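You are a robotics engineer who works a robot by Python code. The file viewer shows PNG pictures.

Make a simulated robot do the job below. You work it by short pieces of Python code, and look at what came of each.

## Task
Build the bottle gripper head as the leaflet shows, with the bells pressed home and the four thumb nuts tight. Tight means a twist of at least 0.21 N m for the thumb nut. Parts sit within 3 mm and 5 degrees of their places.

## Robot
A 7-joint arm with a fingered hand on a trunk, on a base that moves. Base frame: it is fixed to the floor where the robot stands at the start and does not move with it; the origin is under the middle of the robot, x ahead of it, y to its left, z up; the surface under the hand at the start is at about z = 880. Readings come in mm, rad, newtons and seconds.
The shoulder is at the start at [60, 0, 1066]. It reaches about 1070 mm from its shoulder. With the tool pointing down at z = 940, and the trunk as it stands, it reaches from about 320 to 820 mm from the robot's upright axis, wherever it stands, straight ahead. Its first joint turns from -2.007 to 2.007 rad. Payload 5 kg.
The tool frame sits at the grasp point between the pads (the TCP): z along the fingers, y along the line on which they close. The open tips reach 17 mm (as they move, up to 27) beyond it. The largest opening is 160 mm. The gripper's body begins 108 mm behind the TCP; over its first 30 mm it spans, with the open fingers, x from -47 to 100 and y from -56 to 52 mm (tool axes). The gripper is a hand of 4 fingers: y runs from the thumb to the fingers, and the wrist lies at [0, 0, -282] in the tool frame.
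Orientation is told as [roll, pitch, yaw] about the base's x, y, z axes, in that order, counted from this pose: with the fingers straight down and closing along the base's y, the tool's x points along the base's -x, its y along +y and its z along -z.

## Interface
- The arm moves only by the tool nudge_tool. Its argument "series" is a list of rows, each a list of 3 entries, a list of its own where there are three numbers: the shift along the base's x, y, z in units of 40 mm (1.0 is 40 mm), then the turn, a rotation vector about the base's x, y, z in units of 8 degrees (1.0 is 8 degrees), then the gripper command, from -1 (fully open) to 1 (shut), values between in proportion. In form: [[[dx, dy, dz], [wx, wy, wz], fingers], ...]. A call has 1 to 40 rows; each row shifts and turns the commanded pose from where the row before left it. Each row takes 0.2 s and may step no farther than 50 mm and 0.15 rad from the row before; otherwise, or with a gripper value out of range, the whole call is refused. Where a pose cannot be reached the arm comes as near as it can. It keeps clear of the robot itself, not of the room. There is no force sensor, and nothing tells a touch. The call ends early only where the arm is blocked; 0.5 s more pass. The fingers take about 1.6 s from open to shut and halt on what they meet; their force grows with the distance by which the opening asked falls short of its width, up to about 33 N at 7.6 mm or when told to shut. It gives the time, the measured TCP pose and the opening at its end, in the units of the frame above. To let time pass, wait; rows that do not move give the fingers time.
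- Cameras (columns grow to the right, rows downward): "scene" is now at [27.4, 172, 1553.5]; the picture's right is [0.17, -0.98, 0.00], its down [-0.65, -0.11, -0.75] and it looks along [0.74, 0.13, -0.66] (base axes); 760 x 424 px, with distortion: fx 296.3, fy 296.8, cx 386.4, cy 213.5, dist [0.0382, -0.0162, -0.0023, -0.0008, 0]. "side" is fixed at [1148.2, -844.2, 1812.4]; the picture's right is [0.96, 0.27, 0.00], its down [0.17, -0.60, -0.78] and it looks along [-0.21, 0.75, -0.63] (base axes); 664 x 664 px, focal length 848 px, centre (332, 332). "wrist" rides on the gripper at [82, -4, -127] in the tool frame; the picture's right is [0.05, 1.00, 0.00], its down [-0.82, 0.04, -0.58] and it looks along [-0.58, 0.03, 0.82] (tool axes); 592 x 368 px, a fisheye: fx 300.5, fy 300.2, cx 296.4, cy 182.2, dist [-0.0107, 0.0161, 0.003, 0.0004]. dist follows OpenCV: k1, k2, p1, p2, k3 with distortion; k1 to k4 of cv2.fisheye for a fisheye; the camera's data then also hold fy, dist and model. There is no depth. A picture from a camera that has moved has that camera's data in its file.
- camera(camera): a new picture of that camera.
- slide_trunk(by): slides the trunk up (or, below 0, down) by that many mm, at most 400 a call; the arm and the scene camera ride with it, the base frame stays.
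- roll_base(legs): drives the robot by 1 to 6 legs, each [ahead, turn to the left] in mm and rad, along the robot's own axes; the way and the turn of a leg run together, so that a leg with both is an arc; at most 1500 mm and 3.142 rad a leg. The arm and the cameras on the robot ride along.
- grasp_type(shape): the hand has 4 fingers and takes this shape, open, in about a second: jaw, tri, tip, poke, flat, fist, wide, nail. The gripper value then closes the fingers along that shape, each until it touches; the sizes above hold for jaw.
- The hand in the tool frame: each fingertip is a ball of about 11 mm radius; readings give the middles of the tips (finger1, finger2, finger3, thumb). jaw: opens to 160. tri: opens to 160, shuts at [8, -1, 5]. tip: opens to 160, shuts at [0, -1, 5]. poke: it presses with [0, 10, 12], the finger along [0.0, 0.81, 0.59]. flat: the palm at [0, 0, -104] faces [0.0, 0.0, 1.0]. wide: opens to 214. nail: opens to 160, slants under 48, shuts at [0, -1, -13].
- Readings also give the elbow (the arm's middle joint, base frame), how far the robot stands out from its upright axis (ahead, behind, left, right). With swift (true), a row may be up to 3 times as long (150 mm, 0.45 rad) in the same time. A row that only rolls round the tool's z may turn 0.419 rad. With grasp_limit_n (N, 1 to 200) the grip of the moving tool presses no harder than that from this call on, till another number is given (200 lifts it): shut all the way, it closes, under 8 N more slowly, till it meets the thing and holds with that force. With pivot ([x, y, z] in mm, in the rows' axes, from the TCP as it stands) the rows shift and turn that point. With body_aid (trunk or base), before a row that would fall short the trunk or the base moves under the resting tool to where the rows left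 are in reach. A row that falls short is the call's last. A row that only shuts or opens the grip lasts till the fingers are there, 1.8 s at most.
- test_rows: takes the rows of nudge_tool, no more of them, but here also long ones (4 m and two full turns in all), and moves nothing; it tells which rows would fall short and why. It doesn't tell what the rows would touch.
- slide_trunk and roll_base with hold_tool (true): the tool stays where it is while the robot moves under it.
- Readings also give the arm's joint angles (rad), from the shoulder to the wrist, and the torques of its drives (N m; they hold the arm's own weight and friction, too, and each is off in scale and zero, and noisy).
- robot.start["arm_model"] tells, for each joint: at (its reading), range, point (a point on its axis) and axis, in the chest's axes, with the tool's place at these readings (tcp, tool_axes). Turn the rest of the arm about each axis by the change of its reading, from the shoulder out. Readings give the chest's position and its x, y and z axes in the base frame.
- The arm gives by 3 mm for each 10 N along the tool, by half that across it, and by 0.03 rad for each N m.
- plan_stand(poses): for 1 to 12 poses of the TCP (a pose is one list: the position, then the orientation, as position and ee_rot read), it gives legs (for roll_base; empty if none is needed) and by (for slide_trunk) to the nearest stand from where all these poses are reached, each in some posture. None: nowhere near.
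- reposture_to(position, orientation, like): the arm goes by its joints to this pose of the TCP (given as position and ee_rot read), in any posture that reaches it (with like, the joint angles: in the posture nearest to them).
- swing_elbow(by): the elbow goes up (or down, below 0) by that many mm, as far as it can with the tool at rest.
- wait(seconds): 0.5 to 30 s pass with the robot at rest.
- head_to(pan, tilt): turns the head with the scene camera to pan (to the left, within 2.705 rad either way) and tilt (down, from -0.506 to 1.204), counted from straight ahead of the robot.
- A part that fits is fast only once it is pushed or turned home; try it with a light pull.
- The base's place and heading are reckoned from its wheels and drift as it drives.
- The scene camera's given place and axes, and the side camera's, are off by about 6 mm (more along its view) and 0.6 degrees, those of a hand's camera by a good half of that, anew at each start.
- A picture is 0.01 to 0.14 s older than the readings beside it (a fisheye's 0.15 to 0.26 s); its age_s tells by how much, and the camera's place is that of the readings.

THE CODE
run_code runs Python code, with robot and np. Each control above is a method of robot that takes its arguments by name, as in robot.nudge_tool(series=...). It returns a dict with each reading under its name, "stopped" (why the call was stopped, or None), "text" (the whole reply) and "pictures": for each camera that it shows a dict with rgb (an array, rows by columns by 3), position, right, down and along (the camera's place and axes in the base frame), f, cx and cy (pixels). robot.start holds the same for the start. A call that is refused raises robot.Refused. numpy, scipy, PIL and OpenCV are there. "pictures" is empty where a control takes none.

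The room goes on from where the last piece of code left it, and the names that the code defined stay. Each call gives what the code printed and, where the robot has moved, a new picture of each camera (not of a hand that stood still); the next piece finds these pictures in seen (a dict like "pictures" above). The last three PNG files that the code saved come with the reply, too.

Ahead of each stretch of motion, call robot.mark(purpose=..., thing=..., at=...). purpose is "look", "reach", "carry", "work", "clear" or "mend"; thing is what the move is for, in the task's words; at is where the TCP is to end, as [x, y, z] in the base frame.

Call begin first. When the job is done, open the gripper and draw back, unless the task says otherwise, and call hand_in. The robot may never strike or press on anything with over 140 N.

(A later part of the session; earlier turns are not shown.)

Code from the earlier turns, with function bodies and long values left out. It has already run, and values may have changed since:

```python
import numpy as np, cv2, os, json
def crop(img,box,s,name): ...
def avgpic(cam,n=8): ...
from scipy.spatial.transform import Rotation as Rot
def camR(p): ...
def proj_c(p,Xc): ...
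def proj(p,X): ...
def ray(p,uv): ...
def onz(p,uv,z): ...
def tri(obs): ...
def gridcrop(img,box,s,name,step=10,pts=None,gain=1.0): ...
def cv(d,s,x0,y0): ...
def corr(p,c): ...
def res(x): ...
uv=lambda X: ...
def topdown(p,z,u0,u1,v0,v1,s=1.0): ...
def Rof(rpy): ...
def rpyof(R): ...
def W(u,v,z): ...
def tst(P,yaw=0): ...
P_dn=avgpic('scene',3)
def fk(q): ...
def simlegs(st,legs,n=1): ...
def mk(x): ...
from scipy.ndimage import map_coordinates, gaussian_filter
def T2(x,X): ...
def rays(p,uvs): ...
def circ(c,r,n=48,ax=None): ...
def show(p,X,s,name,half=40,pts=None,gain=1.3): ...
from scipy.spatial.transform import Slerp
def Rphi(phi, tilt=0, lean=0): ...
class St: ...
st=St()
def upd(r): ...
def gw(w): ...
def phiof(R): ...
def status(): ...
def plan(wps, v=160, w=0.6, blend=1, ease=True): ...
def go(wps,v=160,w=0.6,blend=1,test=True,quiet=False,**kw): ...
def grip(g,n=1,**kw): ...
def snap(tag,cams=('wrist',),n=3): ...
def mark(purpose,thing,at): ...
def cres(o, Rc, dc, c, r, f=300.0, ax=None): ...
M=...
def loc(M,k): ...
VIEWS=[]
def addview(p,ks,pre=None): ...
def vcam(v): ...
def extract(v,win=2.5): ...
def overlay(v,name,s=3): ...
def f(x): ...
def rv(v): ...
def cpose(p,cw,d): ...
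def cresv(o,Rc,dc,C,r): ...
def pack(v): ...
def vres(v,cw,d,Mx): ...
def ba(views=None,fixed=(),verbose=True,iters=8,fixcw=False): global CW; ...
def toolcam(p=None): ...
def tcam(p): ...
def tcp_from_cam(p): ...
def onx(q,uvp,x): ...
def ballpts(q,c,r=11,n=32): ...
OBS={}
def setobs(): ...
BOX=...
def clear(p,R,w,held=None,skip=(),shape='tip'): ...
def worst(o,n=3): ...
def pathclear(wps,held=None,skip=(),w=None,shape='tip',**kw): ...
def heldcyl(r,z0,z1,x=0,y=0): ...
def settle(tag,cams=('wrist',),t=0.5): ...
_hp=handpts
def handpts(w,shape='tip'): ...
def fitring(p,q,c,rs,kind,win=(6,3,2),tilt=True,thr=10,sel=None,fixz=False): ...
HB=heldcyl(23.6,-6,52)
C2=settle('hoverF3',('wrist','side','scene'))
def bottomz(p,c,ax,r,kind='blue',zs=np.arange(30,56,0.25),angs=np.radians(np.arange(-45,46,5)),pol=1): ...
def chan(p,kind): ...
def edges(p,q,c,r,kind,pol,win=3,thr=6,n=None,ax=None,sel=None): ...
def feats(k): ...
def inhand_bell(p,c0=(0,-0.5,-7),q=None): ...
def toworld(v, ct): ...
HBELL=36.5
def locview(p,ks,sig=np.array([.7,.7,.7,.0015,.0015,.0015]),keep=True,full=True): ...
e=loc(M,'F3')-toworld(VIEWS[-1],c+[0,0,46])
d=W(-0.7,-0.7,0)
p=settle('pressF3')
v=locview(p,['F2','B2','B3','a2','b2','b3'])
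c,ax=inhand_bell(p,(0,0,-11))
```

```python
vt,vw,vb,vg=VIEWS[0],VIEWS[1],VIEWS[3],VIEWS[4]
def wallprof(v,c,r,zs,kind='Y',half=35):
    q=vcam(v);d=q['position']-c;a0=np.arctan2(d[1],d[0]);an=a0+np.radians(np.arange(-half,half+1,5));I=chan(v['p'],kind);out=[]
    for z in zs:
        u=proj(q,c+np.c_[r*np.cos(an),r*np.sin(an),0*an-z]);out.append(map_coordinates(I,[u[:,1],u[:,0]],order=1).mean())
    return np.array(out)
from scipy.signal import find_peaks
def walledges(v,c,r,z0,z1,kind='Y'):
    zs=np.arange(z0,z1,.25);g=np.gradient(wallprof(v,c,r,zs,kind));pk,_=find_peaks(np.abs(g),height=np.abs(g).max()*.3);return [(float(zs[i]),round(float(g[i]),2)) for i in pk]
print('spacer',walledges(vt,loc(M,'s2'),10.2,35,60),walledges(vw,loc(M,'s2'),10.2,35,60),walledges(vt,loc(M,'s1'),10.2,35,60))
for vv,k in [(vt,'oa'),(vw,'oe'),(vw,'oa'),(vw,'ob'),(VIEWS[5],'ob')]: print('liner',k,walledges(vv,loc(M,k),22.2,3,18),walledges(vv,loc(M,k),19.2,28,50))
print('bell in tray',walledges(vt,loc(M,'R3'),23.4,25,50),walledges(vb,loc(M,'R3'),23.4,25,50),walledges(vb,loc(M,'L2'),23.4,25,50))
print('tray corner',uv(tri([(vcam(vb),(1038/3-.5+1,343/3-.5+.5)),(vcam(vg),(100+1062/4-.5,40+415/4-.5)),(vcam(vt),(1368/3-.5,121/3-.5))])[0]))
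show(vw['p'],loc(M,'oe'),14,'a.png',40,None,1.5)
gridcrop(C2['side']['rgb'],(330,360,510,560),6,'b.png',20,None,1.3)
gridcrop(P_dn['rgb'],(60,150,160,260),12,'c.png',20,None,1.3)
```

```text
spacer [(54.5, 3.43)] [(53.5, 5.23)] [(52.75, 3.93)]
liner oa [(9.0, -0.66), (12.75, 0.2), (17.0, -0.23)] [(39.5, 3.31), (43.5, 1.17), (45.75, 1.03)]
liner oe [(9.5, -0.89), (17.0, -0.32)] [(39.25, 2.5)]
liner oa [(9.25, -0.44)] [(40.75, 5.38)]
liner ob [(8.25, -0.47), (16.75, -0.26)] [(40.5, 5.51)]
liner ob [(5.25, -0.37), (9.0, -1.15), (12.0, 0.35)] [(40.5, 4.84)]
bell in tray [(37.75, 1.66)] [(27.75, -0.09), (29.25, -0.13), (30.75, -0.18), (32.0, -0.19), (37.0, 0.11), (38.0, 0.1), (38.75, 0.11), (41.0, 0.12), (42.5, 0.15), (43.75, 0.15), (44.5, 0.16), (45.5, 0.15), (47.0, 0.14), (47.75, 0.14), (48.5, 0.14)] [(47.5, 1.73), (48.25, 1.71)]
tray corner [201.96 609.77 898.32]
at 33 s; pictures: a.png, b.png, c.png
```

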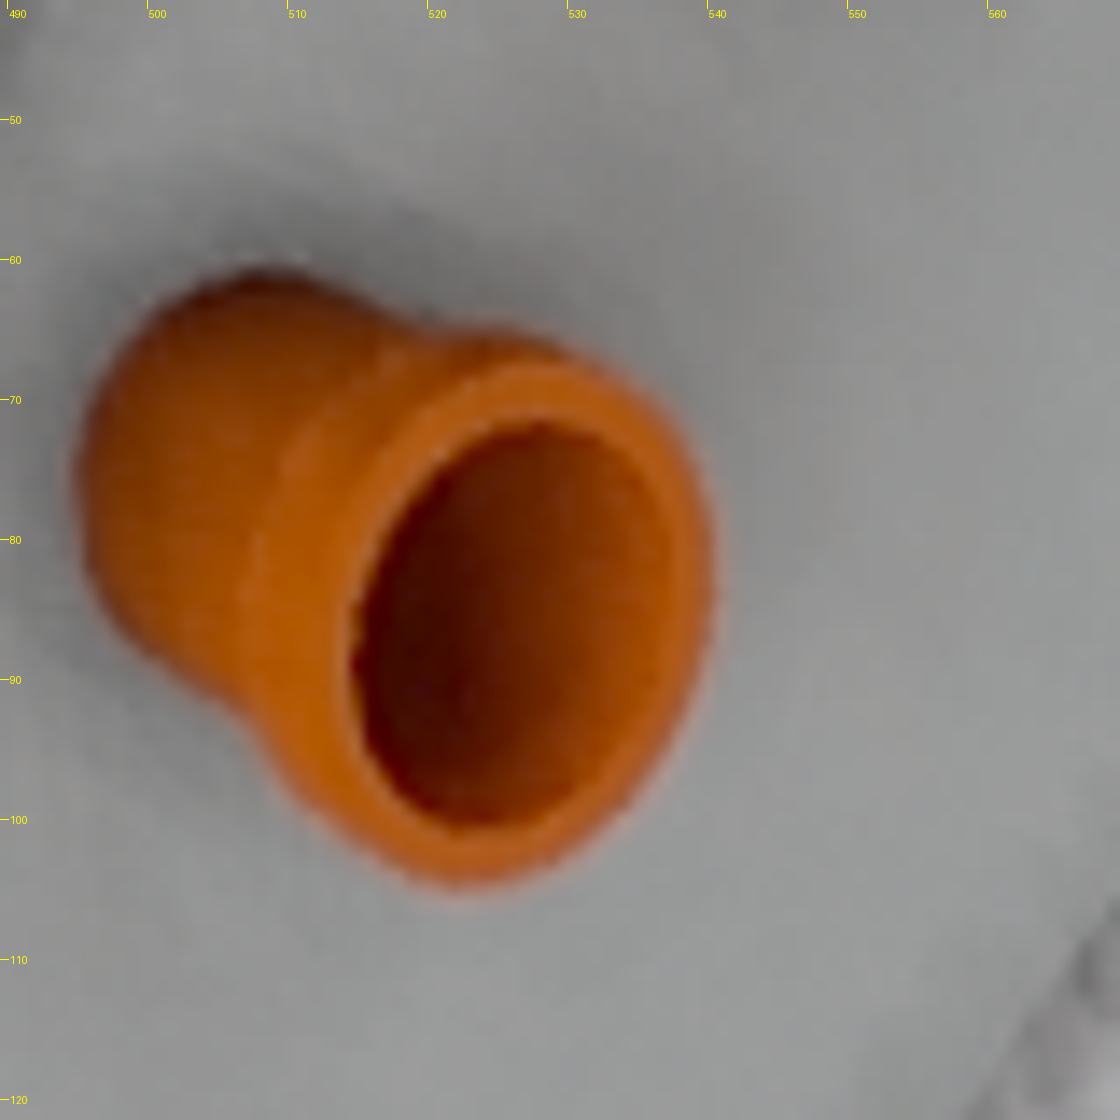

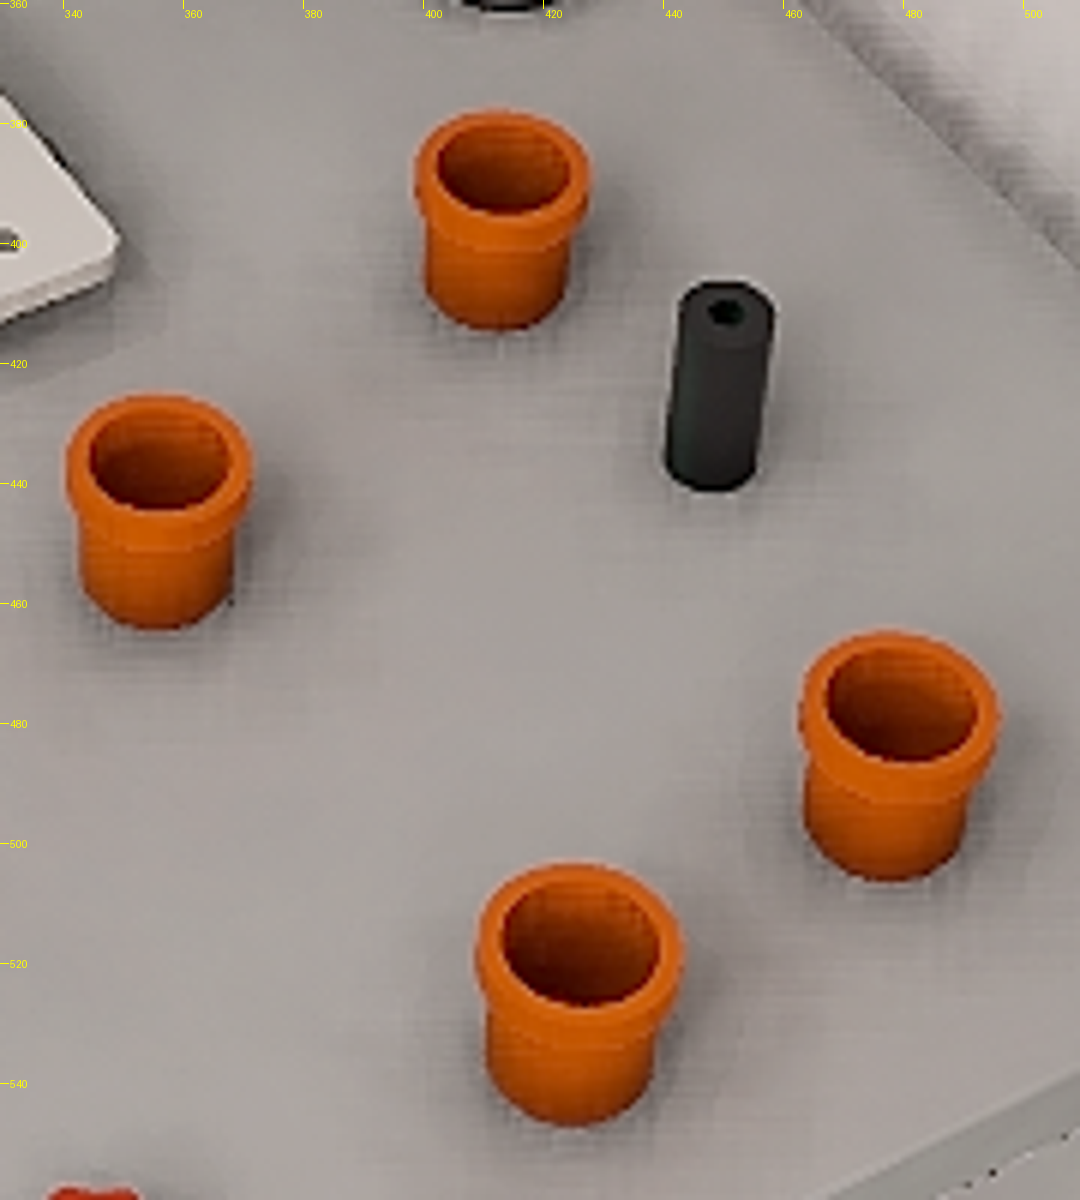

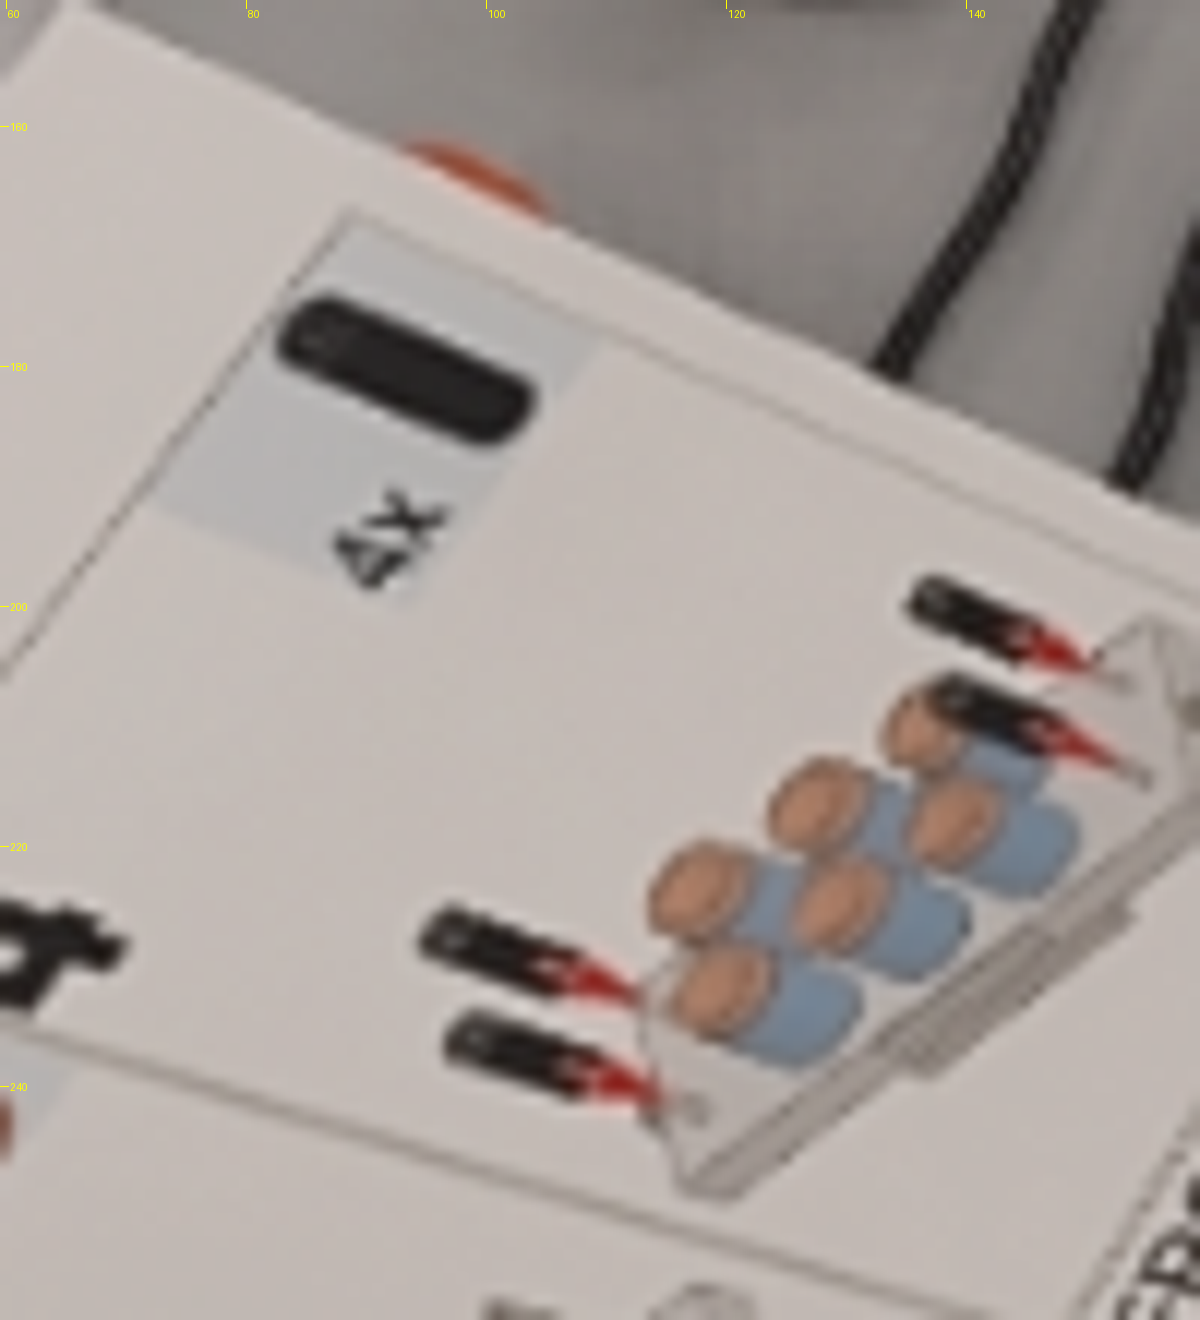

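```python
HBELL=40.7
go([(st.cp+[0,0,9.4+4.5],None,None,25)])
p=settle('pullF3');status()
v=locview(p,['F2','B2','B3','a2','b2','b3'])
c,ax=inhand_bell(p,(0,0,-11));print('rim',uv(toworld(v,c)),'hole',uv(loc(M,'F3')),'gap',toworld(v,c)[2]-HBELL-M['pz'],st.r['joint torques'],st.r['fingertips'])
```

```text
tcp [500.75 456.95 956.1 ] phi 89.8 err [ 0.51  1.71 -2.4 ] rerr(mrad) [ 3. -2. -4.] w 41.5 q [0.363, -0.19, -0.061, 2.435, -0.295, 1.044, -0.693] stop None
tcp [500.68 456.88 956.2 ] phi 89.8 err [ 0.44  1.64 -2.3 ] rerr(mrad) [ 4. -2. -4.] w 41.2 q [0.363, -0.19, -0.061, 2.436, -0.293, 1.042, -0.693] stop None
view pullF3 [ 0.5   0.08 -0.32] [-0.55  1.    0.29] res 0.12 ['F2', 'B2', 'B3', 'a2', 'b2', 'b3']
in hand [  0.45  -0.71 -10.8 ] tilt deg [-0.18 -0.24] res 0.21 n 122
rim [499.66 455.69 967.08] hole [500.15 455.45 926.49] gap -0.11062245238019841 [-0.26, -6.46, -0.98, -7.93, -0.02, 0.57, -0.06] [[29.9, 95.3, 3.3], [0.0, 29.0, 5.5], [-29.5, 94.5, 4.3], [-0.5, -32.6, 3.0]]
at 34 s; pictures: scene, wrist, side
```

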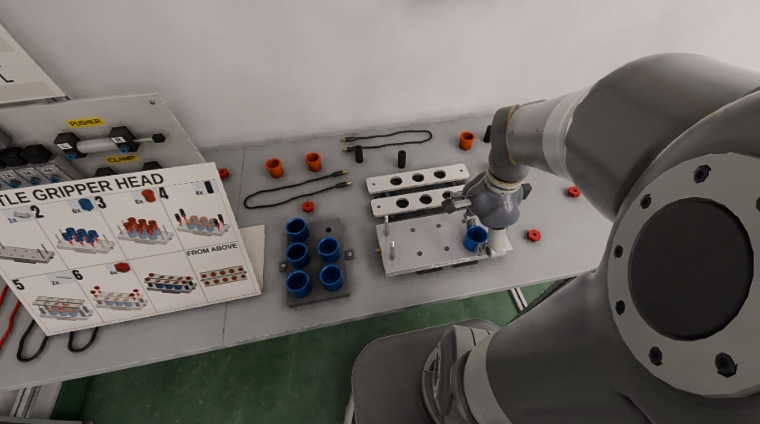

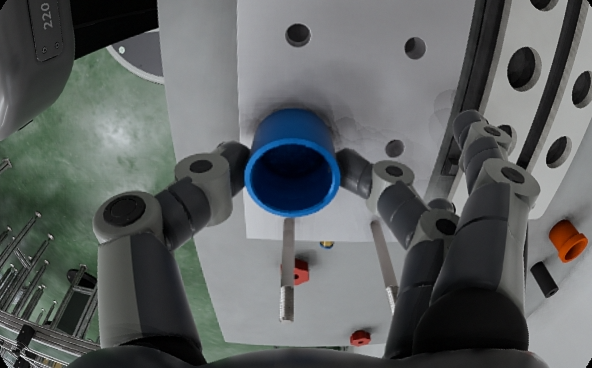

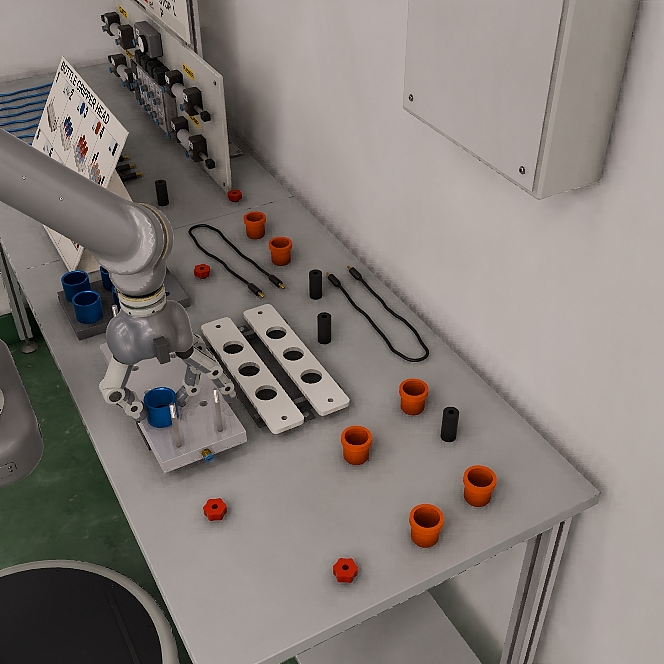

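```python
_hp0=_hp
def handpts(w,shape='tip'):
    H=_hp0(w,shape)
    if shape=='tip': H=np.vstack([H]+[[[x,95,4,11],[x,106,-1,11],[x,114,-7,11],[x,88,-19,12.5]] for x in(-30,30)])
    return H
for k in ['R1','R2','L1','L2','L3']:
    if k=='R1': M['R1u']=M['R2u']+M['L1u']-M['L2u'];M['R1v']=M['R2v']+M['L1v']-M['L2v']
    OBS[k]=(M[k+'u'],M[k+'v'],23.5,890,M['bellz'])
setobs();BOX['plate']=(287,586,423,553,880,926.5)
def placed(h,top=None):
    a=uv(loc(M,h));OBS['bell'+h]=(a[0],a[1],23.5,920,a[2]+(HBELL if top is None else top))
placed('F3')
def Z(z): return np.array([0,0,float(z)])
def at(P,z): return np.array([P[0],P[1],float(z)])
def safe(wps,held=None,skip=(),w=None,lim=4,shape='tip',**kw):
    o=worst(pathclear(wps,held,skip,w,shape,**kw));print('clearance',o)
    if o[0][1]<lim: raise RuntimeError('too close')
def release(wopen,thing,dz=-2.5):
    mark('clear',thing,st.cp+Z(60))
    rows=[[[0,0,dz/40],[0,0,0],gw(wopen)],[[0,0,0],[0,0,0],gw(wopen)]]
    upd(robot.nudge_tool(series=rows));st.cp=st.cp+Z(dz);st.g=gw(wopen);print('open',st.r['grip_width'])
def fetch_bell(k,phi,skip=()):
    R=Rphi(phi);P=at(loc(M,k),933)+R@[0,0.3,0];mark('reach','bell',P)
    a=st.cp;d=P-a;Rm=Slerp([0,1],Rot.from_matrix([st.cR,R]))
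    wps=[(at(a,1000),None,None,130),(at(a+d*.08,1045),None,gw(64)),(at(a+d*.5,1052),Rm(.55).as_matrix(),None),(at(a+d*.92,1040),R,None),(at(P,985),R,None),(P,R,None,90)]
    safe(wps,skip=[k]+list(skip));go(wps,v=200)
    r=grip(1);del OBS[k]
def carry_bell(h,phi,zt=1075):
    R=Rphi(phi);T=at(loc(M,h),M['pz']+HBELL-9+17)+R@[-.5,0.3,0];mark('carry','bell',T-Z(17))
    a=st.cp;d=T-a;Rm=Slerp([0,1],Rot.from_matrix([st.cR,R]))
    wps=[(a+Z(25),None,None,70),(at(a,1000),None,None),(at(a+d*.1,zt-10),Rm(.1).as_matrix(),None),(at(a+d*.5,zt),Rm(.55).as_matrix(),None),(at(a+d*.92,zt-8),R,None),(at(T,1025),R,None),(T,R,None,90)]
    safe(wps,HB,skip=['tray','table','plate'],w=44);go(wps,v=200)
def aim_bell(h,ks):
    p=settle('hover'+h);v=locview(p,ks);c,ax=inhand_bell(p,(0.5,-.3,-8.5));rim=toworld(v,c);tip=toworld(v,c+[0,0,48])
    e=loc(M,h)-tip;print('error',uv(e)[:2],'gap',rim[2]-HBELL-M['pz']);overlay(v,'a.png',2);return e,rim[2]-HBELL-M['pz']
HB=heldcyl(23.5,-9,44)
release(62,'bell')
fetch_bell('R2',45,['bellF3'])
carry_bell('F2',90)
e,gap=aim_bell('F2',['F1','B1','B2','a1','a2','b1','b2','b3'])
```

```text
open 52.9
clearance [('L1', 12.1), ('plate', 12.5), ('R1', 13.6)]
Traceback (most recent call last):
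  File "code29", line 39, in <module>
    fetch_bell('R2',45,['bellF3'])
    ~~~~~~~~~~^^^^^^^^^^^^^^^^^^^^
  File "code29", line 27, in fetch_bell
    safe(wps,skip=[k]+list(skip));go(wps,v=200)
                                  ~~^^^^^^^^^^^
  File "code14", line 41, in go
    if not t.startswith('every row'): raise RuntimeError(t)
                                      ^^^^^^^^^^^^^^^^^^^^^
RuntimeError: would fall short: row 4, 5, 6, 7, 8, 9, 10 (row 4: joint 2 at its end (1 is at the shoulder); short by 13.0 mm and 0.017 rad; another posture of the arm reaches the last pose; with body_aid the robot looks for a place from which the rows are in reach)
fingertips at the last pose, as now bent (base frame): [[597.0, 254.0, 935.0], [529.0, 225.0, 927.0], [595.0, 194.0, 935.0], [448.0, 228.0, 930.0]]
at 35 s; pictures: scene, wrist, side
```

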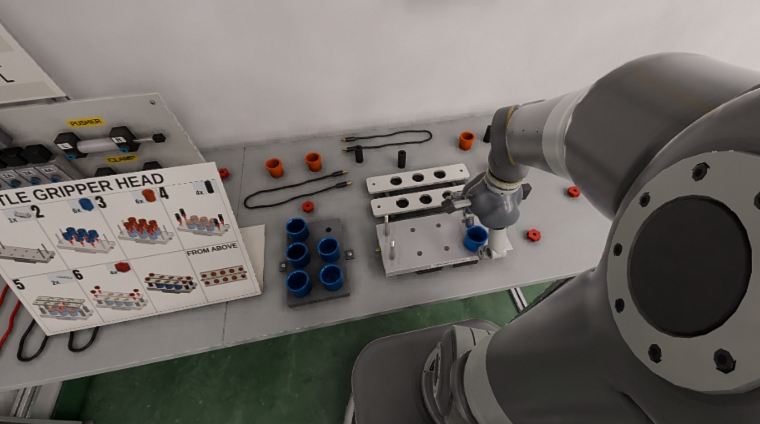

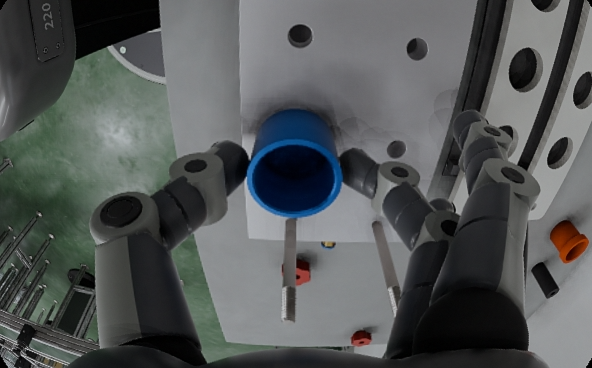

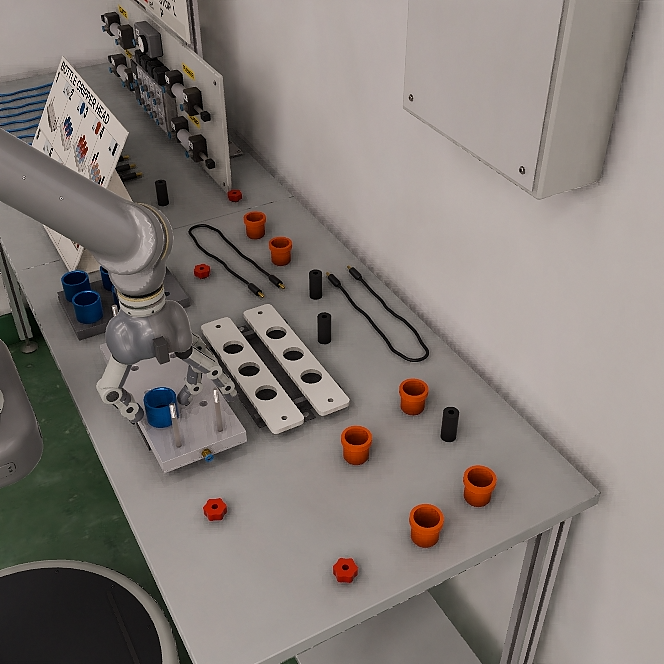

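```python
def chest():
    return np.array(st.r['chest position']),np.array(st.r['chest axes']).T
def planar(P,R=None,dtr=0):
    # elbow-up estimate of joints 2 and 4 for a TCP position
    c,A=chest();w=A.T@(P+(Z(282) if R is None else -282*R[:,2])-c-Z(dtr))-[60,0,0];r=np.hypot(w[0],w[1]);d=np.hypot(r,w[2])
    L1=np.hypot(386.9,39.5);L2=np.hypot(393.1,39.5);a1=np.arctan2(39.5,386.9);a2=np.arctan2(39.5,393.1)
    if d>L1+L2: return np.nan,np.nan,d
    el=np.arccos((d*d-L1*L1-L2*L2)/(2*L1*L2));return np.arctan2(r,w[2])-np.arccos((L1*L1+d*d-L2*L2)/(2*L1*d))-a1,el+a1+a2,d
print(planar(st.p),st.r['joint angles'])
for dtr in [0,25,40,60,80]:
    out=[]
    for k in ['F1','F2','F3','B1','sFL','sFR','sBL','R1']:
        ok=[z for z in range(880,1200) if (lambda j:j[0]>-0.30 and j[1]<2.55)(planar(at(loc(M,k),z),None,dtr))];out.append('%s %d-%d'%(k,ok[0],ok[-1]))
    print(dtr,out)
```

```text
(np.float64(-0.19066726053122013), np.float64(2.4381690819965582), np.float64(342.9275048456292)) [0.363, -0.188, -0.061, 2.436, -0.297, 1.047, -0.691]
0 ['F1 922-976', 'F2 908-989', 'F3 880-1037', 'B1 880-1199', 'sFL 904-993', 'sFR 880-1199', 'sBL 880-1199', 'R1 880-1199']
25 ['F1 947-1001', 'F2 933-1014', 'F3 880-1062', 'B1 880-1199', 'sFL 929-1018', 'sFR 880-1199', 'sBL 880-1199', 'R1 880-1199']
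40 ['F1 962-1016', 'F2 948-1029', 'F3 884-1077', 'B1 880-1199', 'sFL 944-1033', 'sFR 880-1199', 'sBL 880-1199', 'R1 880-1199']
60 ['F1 982-1036', 'F2 968-1049', 'F3 904-1097', 'B1 880-1199', 'sFL 964-1053', 'sFR 880-1199', 'sBL 880-1199', 'R1 880-1199']
80 ['F1 1002-1056', 'F2 988-1069', 'F3 924-1117', 'B1 880-1199', 'sFL 984-1073', 'sFR 880-1199', 'sBL 880-1199', 'R1 880-1199']
at 35 s; pictures: none, as the robot has not moved
```

```python
def trunk(by,hold=False):
    r=robot.slide_trunk(by=by,hold_tool=hold) if hold else robot.slide_trunk(by=by)
    z0=st.r['chest position'][2];upd(r)
    if not hold: st.cp=st.cp+Z(by)
    print('chest',z0,'->',r['chest position'][2]);status()
mark('clear','bell',st.cp+Z(15))
trunk(15)
VB=522
def fetch_bell(k,phi,skip=(),wo=64):
    R=Rphi(phi);P=at(loc(M,k),933)+R@[0,0.3,0];mark('reach','bell',P)
    a=uv(st.cp);b=uv(P);Rm=Slerp([0,1],Rot.from_matrix([st.cR,R]))
    wps=[(at(st.cp,989),None,None,110),(W(a[0]-5,max(a[1],VB-10),1040),None,gw(wo)),(W(min(a[0]-10,310),max(VB-8,a[1]*.5+b[1]*.5),1050),Rm(.6).as_matrix(),None),(W(b[0]+18,b[1]*.85+.15*VB,1035),R,None),(at(P,985),R,None),(P,R,None,90)]
    safe(wps,skip=[k]+list(skip));go(wps,v=200)
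    r=grip(1);del OBS[k]
def carry_bell(h,phi,zt=1068):
    R=Rphi(phi);T=at(loc(M,h),M['pz']+HBELL-9+17)+R@[-.5,0.3,0];mark('carry','bell',T-Z(17))
    a=uv(st.cp);b=uv(T);Rm=Slerp([0,1],Rot.from_matrix([st.cR,R]))
    wps=[(st.cp+Z(25),None,None,70),(at(st.cp,995),None,None),(W(a[0]+30,a[1]*.7+.3*VB,zt-15),Rm(.15).as_matrix(),None),(W(305,VB,zt),Rm(.7).as_matrix(),None),(W(b[0]-8,VB,zt-12),R,None)]
    wps+=[(W(b[0],b[1]+14,990),R,None),(T+Z(6),R,None,100),(T,R,None,60)] if h[0]=='F' else [(at(T,1025),R,None),(T,R,None,90)]
    safe(wps,HB,skip=['tray','table','plate'],w=44);go(wps,v=200)
fetch_bell('R2',45,['bellF3'])
carry_bell('F2',90)
e,gap=aim_bell('F2',['F1','B1','B2','a1','a2','b1','b2','b3'])
```

```text
chest 1066.5 -> 1079.2
tcp [500.29 455.45 970.4 ] phi 89.7 err [ 0.05  0.21 -0.6 ] rerr(mrad) [-1.  1. -4.] w 62.4 q [0.379, -0.188, -0.047, 2.435, -0.295, 1.049, -0.696] stop None
clearance [('L1', 12.1), ('plate', 12.5), ('R1', 13.6)]
tcp [171.78 510.52 934.1 ] phi 45.3 err [0.62 0.76 1.1 ] rerr(mrad) [-4. -1.  6.] w 63.5 q [0.047, 0.113, 0.637, 2.248, -0.34, 0.941, 1.18] stop None
tcp [171.78 510.52 934.2 ] phi 45.2 err [0.62 0.76 1.2 ] rerr(mrad) [-2. -1.  4.] w 40.6 q [0.049, 0.113, 0.637, 2.25, -0.339, 0.939, 1.18] stop None
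tips [[30.2, 111.4, -5.5], [-0.3, 30.1, 5.4], [-30.9, 110.7, -3.5], [-0.4, -30.1, 4.0]]
clearance [('R1', 14.7), ('sBL', 14.8), ('L2', 15.0)]
tcp [438.   457.01 975.  ] phi 90.2 err [ 1.35  0.97 -0.19] rerr(mrad) [-0.  1.  4.] w 40.5 q [0.309, -0.248, 0.073, 2.477, -0.264, 1.07, -0.546] stop None
view hoverF2 [-0.52 -0.28  0.46] [-0.19 -1.32  0.57] res 0.11 ['F1', 'B1', 'B2', 'a1', 'a2', 'b1', 'b2', 'b3']
in hand [-1.36  0.83 -7.93] tilt deg [ 0.48 -1.09] res 0.17 n 116
error [-2.8  -1.66] gap 16.153057670971293
at 46 s; pictures: scene, wrist, side, a.png
```

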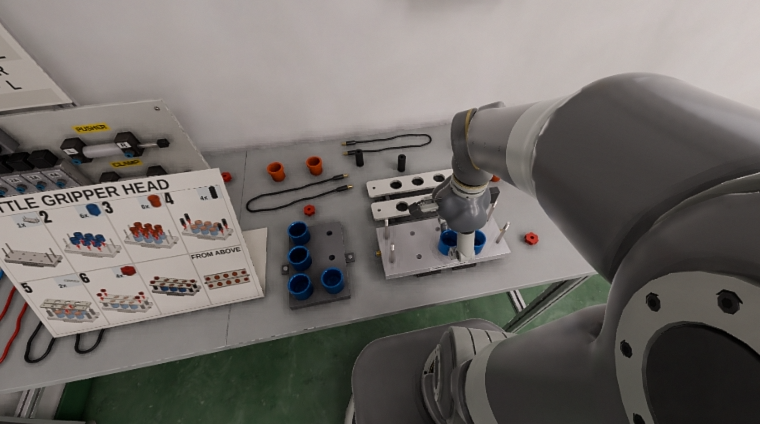

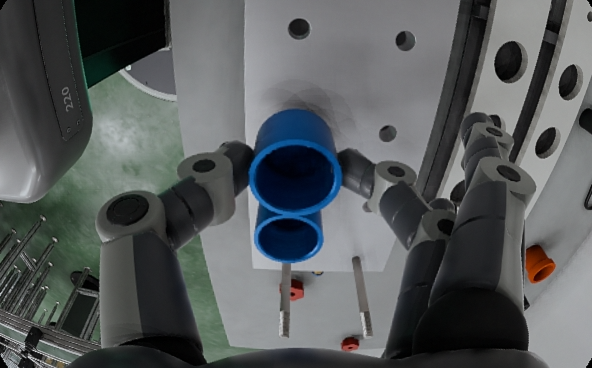

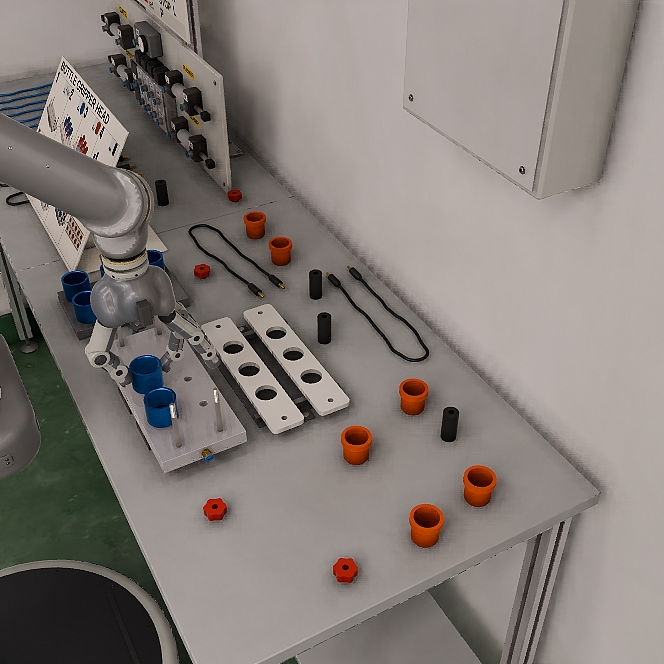

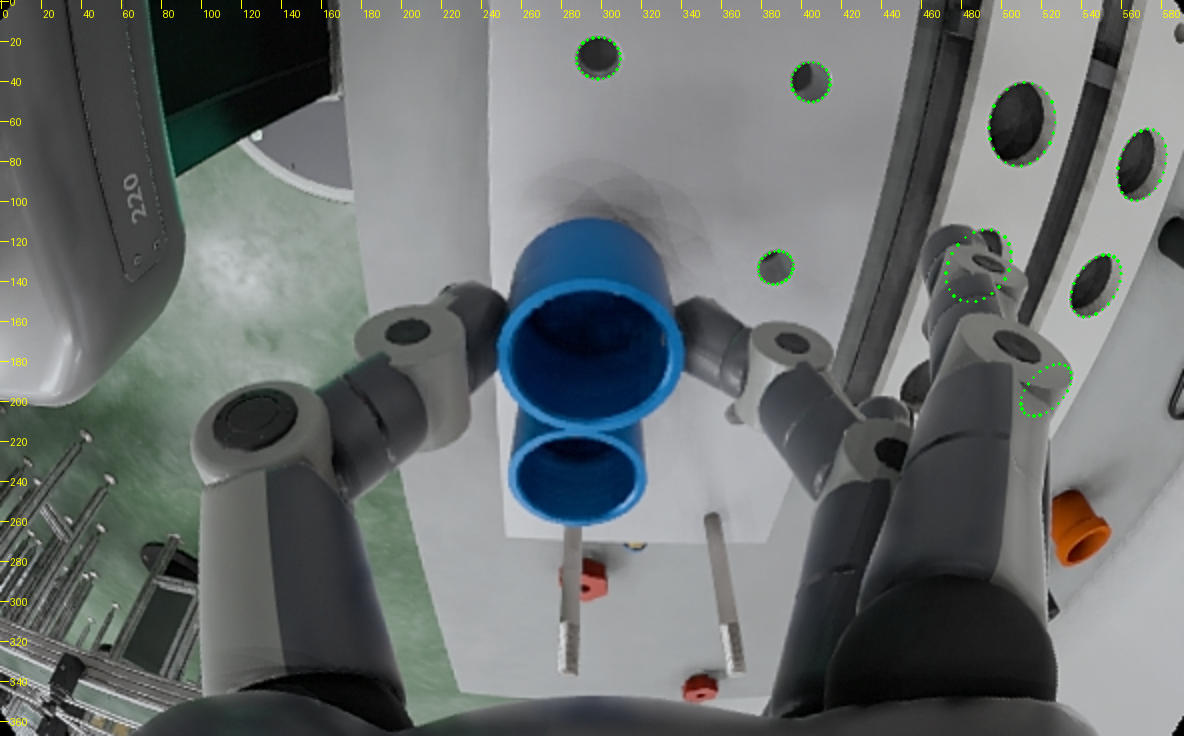

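```python
def handmask(p,e,grow=2.5):
    # True where pixels e are clear of the hand
    if p.get('tips') is None or len(e)==0: return np.ones(len(e),bool)
    T=np.array(p['tips']);w=T[1,1]-T[3,1]-23;H=_hp0(max(w,0),'tip');H=H[H[:,2]>-115];H=H[np.abs(H[:,0])<1]
    ex=[]
    for t in (T[0],T[2]):
        ps=[t,t*.5+np.array([t[0],77,-60])*.5+[0,4,0],np.array([t[0],77,-60]),np.array([t[0],35,-100])]
        for a,b in zip(ps[:-1],ps[1:]): ex+=[np.r_[a+(b-a)*s,13] for s in np.linspace(0,1,6)]
    H=np.vstack([H,ex]);q=tcam(p);d=rays(p,e)@camR(q).T;C=H[:,:3]-q['position']
    dist=np.linalg.norm(np.cross(d[:,None,:],C[None]),axis=2);return (dist>H[:,3]+grow).all(1)
def extract(v,win=2.5):
    q=vcam(v);v['E']=[]
    for k in v['ks']:
        for rk,kind,pol,thr in feats(k):
            e=edges(v['p'],q,loc(M,k),M[rk],kind,pol,win,thr);e=e[handmask(v['p'],e)]
            if len(e)>=8: v['E'].append((k,rk,rays(v['p'],e),e))
def press_bell(h,e,gap,ks):
    mark('work','bell pressed home',st.cp+Z(-gap))
    a=st.cp+[e[0],e[1],0]
    go([(a+Z(-3),None,None,14),(a+Z(-gap),None,None,25),(a+Z(-gap-10.5),None,None,25)])
    lag=st.p[2]-st.cp[2]
    if lag>13: raise RuntimeError('stopped high')
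    go([(st.cp+Z(13),None,None,40)],quiet=True)
    p=settle('pull'+h);status();v=locview(p,ks);c,ax=inhand_bell(p,(0,0,-10));rim=toworld(v,c)
    g=rim[2]-HBELL-M['pz'];print('rim-hole',uv(rim-loc(M,h))[:2],'gap',g,'pull lag',st.p[2]-st.cp[2]);placed(h);return g,st.p[2]-st.cp[2]
press_bell('F2',e,gap,['F1','B1','B2','a1','a2','b1','b2'])
```

```text
tcp [435.23 454.81 958.4 ] phi 90.2 err [1.38 0.43 9.86] rerr(mrad) [6. 0. 3.] w 40.5 q [0.304, -0.222, 0.08, 2.51, -0.239, 0.991, -0.511] stop None
tcp [434.52 455.07 959.7 ] phi 90.1 err [ 0.66  0.69 -1.84] rerr(mrad) [4. 2. 2.] w 40.6 q [0.302, -0.227, 0.079, 2.506, -0.243, 1.004, -0.515] stop None
view pullF2 [0.05 0.24 0.2 ] [-0.12  1.   -0.3 ] res 0.12 ['F1', 'B1', 'B2', 'a1', 'b1', 'b2']
in hand [-1.17  0.7  -8.13] tilt deg [-0.15 -0.23] res 0.19 n 118
rim-hole [-0.6   0.19] gap 0.010898377121520753 pull lag -1.8398460086873456
at 49 s; pictures: scene, wrist, side
```

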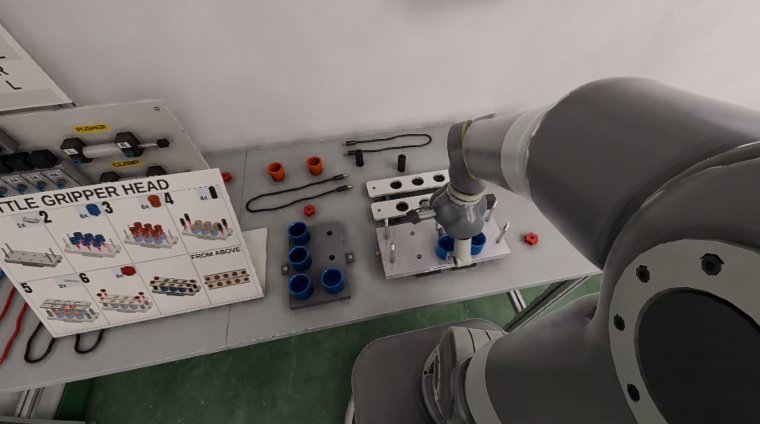

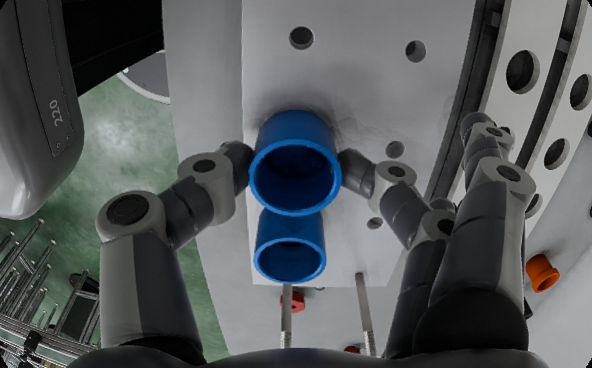

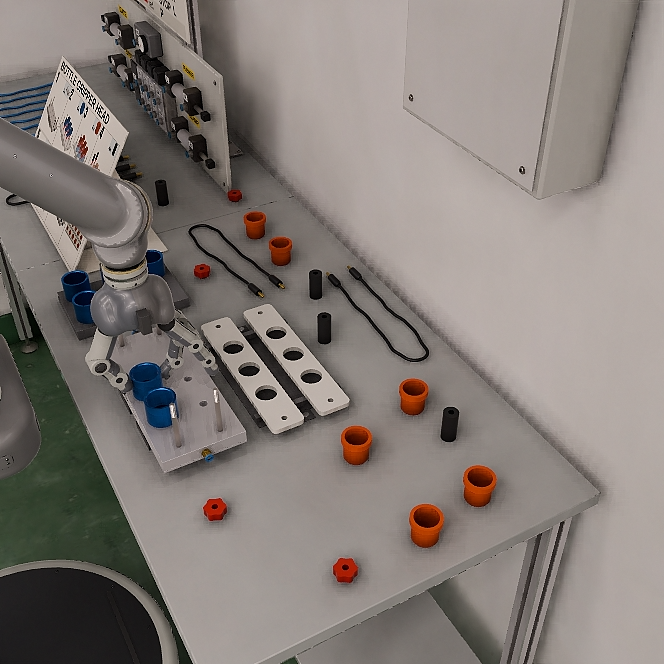

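```python
def aim_bell(h,ks):
    p=settle('hover'+h);v=locview(p,ks);c,ax=inhand_bell(p,(0,0,-8.5));c=c-[.5,0,0];rim=toworld(v,c);tip=toworld(v,c+[0,0,48])
    e=loc(M,h)-tip;print('error',uv(e)[:2],'gap',rim[2]-HBELL-M['pz']);overlay(v,'a.png',2);return e,rim[2]-HBELL-M['pz']
release(62,'bell',-2)
fetch_bell('R1',45,['bellF2'])
carry_bell('F1',90)
e,gap=aim_bell('F1',['B1','B2','B3','a_L','a1','b_L','b1','b2'])
```

```text
open 51.0
clearance [('plate', 8.7), ('sBL', 12.1), ('L1', 14.0)]
tcp [170.47 438.9  932.1 ] phi 45.2 err [-0.39 -1.18 -0.9 ] rerr(mrad) [-4.  4.  3.] w 62.9 q [0.171, -0.058, 0.831, 2.41, -0.168, 0.899, 1.154] stop None
tcp [170.39 439.25 932.  ] phi 45.2 err [-0.47 -0.83 -1.  ] rerr(mrad) [-4.  4.  3.] w 40.3 q [0.171, -0.058, 0.831, 2.412, -0.168, 0.897, 1.154] stop None
tips [[30.1, 113.1, -5.3], [0.2, 31.0, 5.9], [-30.1, 111.6, -4.4], [-0.6, -30.6, 3.0]]
clearance [('sBL', 12.3), ('L1', 15.1), ('bellF2', 16.5)]
tcp [371.51 457.18 977.8 ] phi 90.2 err [-1.07  0.77  2.43] rerr(mrad) [-2.  4.  4.] w 40.4 q [0.201, -0.274, 0.185, 2.491, -0.225, 1.082, -0.36] stop None
view hoverF1 [-0.02  0.96 -0.15] [-0.37  0.23  0.14] res 0.11 ['B1', 'B3', 'a_L', 'b_L', 'b1']
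in hand [-0.99  1.28 -9.28] tilt deg [-0.04 -0.75] res 0.15 n 117
error [-1.08 -2.23] gap 18.617690294635622
at 59 s; pictures: scene, wrist, side, a.png
```

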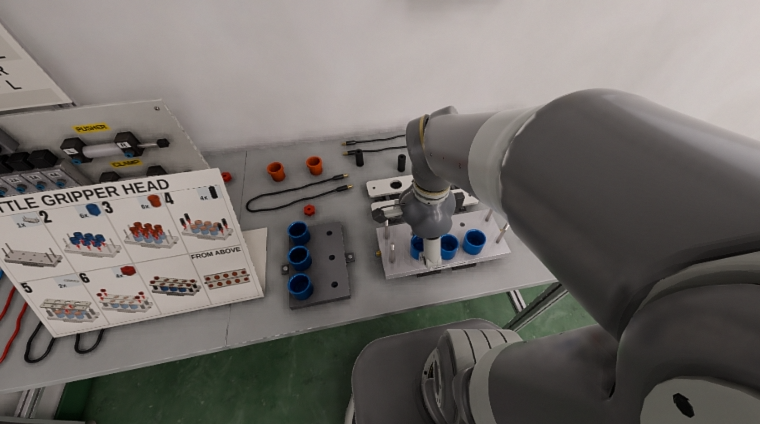

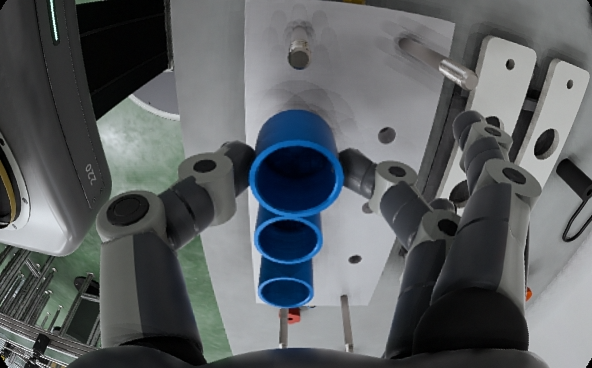

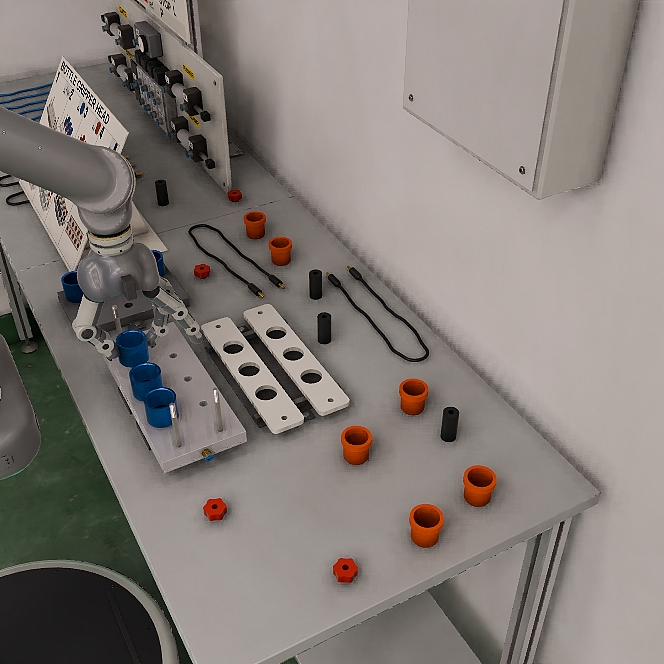

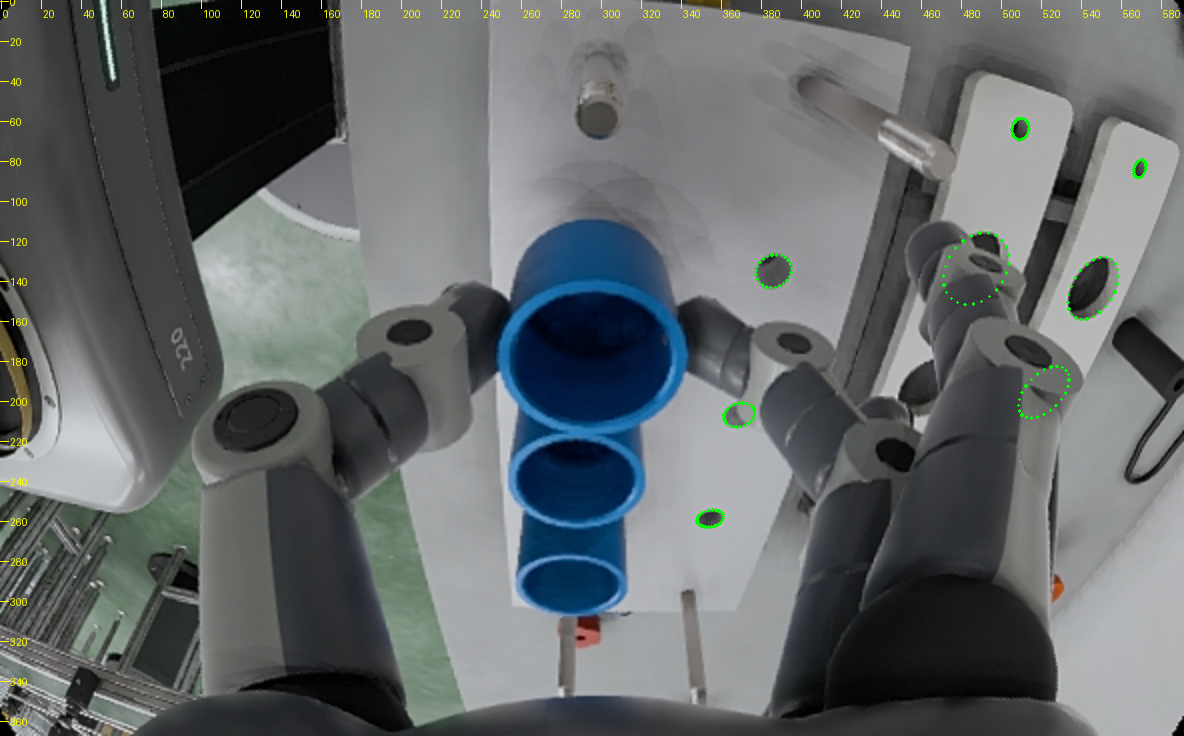

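```python
press_bell('F1',e,gap,['B1','B2','B3','a_L','a1','b_L','b1','b2'])
```

```text
tcp [371.18 453.63 955.3 ] phi 90.1 err [-0.33 -0.55  9.04] rerr(mrad) [6. 5. 2.] w 42.3 q [0.199, -0.241, 0.192, 2.527, -0.197, 0.99, -0.325] stop None
tcp [371.37 454.56 956.7 ] phi 90.2 err [-0.14  0.38 -2.56] rerr(mrad) [4. 3. 4.] w 41.8 q [0.199, -0.248, 0.188, 2.527, -0.199, 1.0, -0.33] stop None
view pullF1 [ 0.25 -0.56  1.05] [ 0.14 -1.16 -0.86] res 0.10 ['B1', 'B2', 'B3', 'a_L', 'b_L', 'b1']
in hand [ -0.7    1.07 -10.22] tilt deg [-0.18 -0.12] res 0.18 n 123
rim-hole [-0.3   0.05] gap 0.10985485845242238 pull lag -2.5561383555882458
at 63 s; pictures: scene, wrist, side
```

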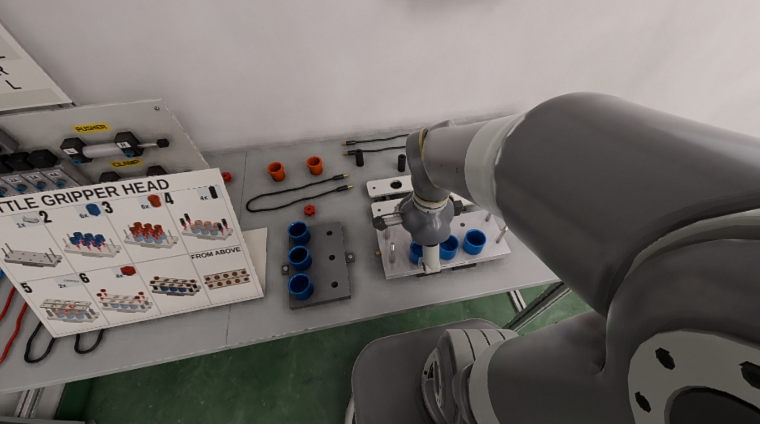

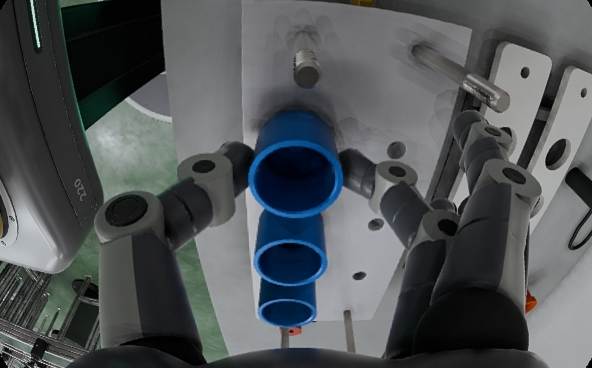

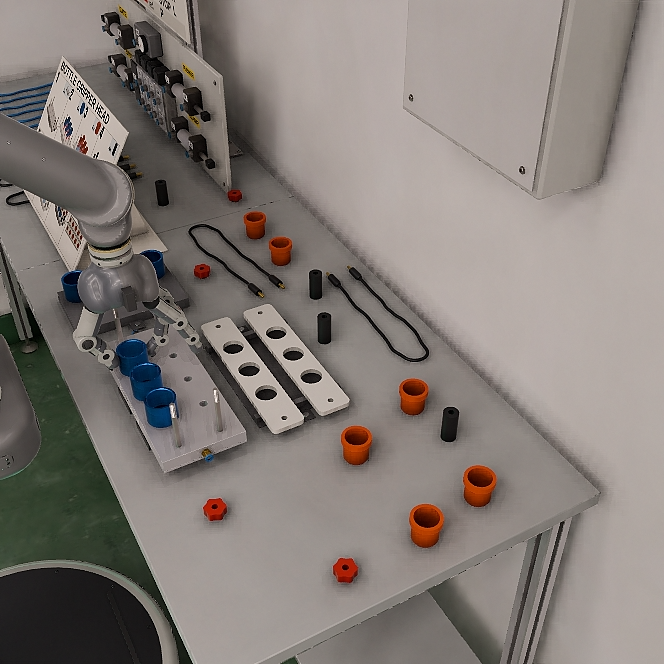

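```python
def scanphi(P,w,skip=(),phis=range(-60,200,15),tilt=0,shape='tip',dz=(0,30,70),held=None):
    out=[]
    for ph in phis:
        o={}
        for z in dz:
            for k,v in clear(P+Z(z),Rphi(ph,tilt),w,held,skip,shape).items(): o[k]=min(o.get(k,1e9),v)
        out.append('%d:%s%.0f'%(ph,worst(o,1)[0][0]+' ',worst(o,1)[0][1]))
    print(' | '.join(out))
for k in ['L3','L2','L1']: print(k);scanphi(at(loc(M,k),933),64,[k,'tray','table'])
for k in ['B3','B2','B1']: print(k);scanphi(at(loc(M,k),955),60,['plate'])
```

```text
L3
-60:L2 -1 | -45:L2 10 | -30:L2 27 | -15:leaflet 25 | 0:leaflet 14 | 15:leaflet 7 | 30:leaflet 13 | 45:L2 14 | 60:leaflet -2 | 75:leaflet -20 | 90:leaflet -22 | 105:leaflet -18 | 120:L2 2 | 135:L2 14 | 150:leaflet 14 | 165:leaflet 2 | 180:leaflet -10 | 195:leaflet -11
L2
-60:L1 -1 | -45:L1 10 | -30:leaflet 13 | -15:leaflet 5 | 0:leaflet 3 | 15:leaflet 10 | 30:leaflet 19 | 45:leaflet 1 | 60:leaflet -12 | 75:L3 -12 | 90:L3 -13 | 105:L3 -12 | 120:L3 -1 | 135:leaflet -7 | 150:leaflet -12 | 165:leaflet -13 | 180:leaflet -12 | 195:leaflet -12
L1
-60:L2 2 | -45:L2 14 | -30:leaflet 24 | -15:leaflet 31 | 0:leaflet 40 | 15:L2 37 | 30:L2 26 | 45:L2 10 | 60:L2 -1 | 75:L3 -12 | 90:L2 -13 | 105:L3 -12 | 120:leaflet -7 | 135:leaflet -12 | 150:leaflet -9 | 165:leaflet -11 | 180:leaflet -10 | 195:leaflet 12
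B3
-60:sFR -10 | -45:sFR 9 | -30:sFR -11 | -15:sBR -1 | 0:sBR -16 | 15:sBR -0 | 30:sBR 6 | 45:bellF2 4 | 60:bellF3 -2 | 75:bellF3 -13 | 90:bellF3 -17 | 105:bellF3 -13 | 120:bellF3 -2 | 135:sFR 2 | 150:sFR 10 | 165:sBR -3 | 180:sBR -18 | 195:bellF2 -12
B2
-60:bellF3 -24 | -45:bellF3 -5 | -30:bellF3 -25 | -15:sBR -12 | 0:bellF3 7 | 15:sBR -11 | 30:bellF1 8 | 45:bellF1 4 | 60:bellF2 -3 | 75:bellF2 -13 | 90:bellF2 -18 | 105:bellF2 -13 | 120:bellF2 -2 | 135:bellF3 5 | 150:bellF3 8 | 165:sBL -12 | 180:bellF1 6 | 195:bellF1 -12
B1
-60:bellF2 -24 | -45:bellF3 -10 | -30:bellF2 -25 | -15:bellF2 -12 | 0:sBL -18 | 15:sBL -2 | 30:sFL 10 | 45:sFL 2 | 60:bellF1 -3 | 75:bellF1 -13 | 90:bellF1 -18 | 105:bellF1 -13 | 120:bellF1 -2 | 135:bellF2 4 | 150:sBL 6 | 165:sBL -1 | 180:sBL -16 | 195:sFL -1
at 63 s; pictures: none, as the robot has not moved
```

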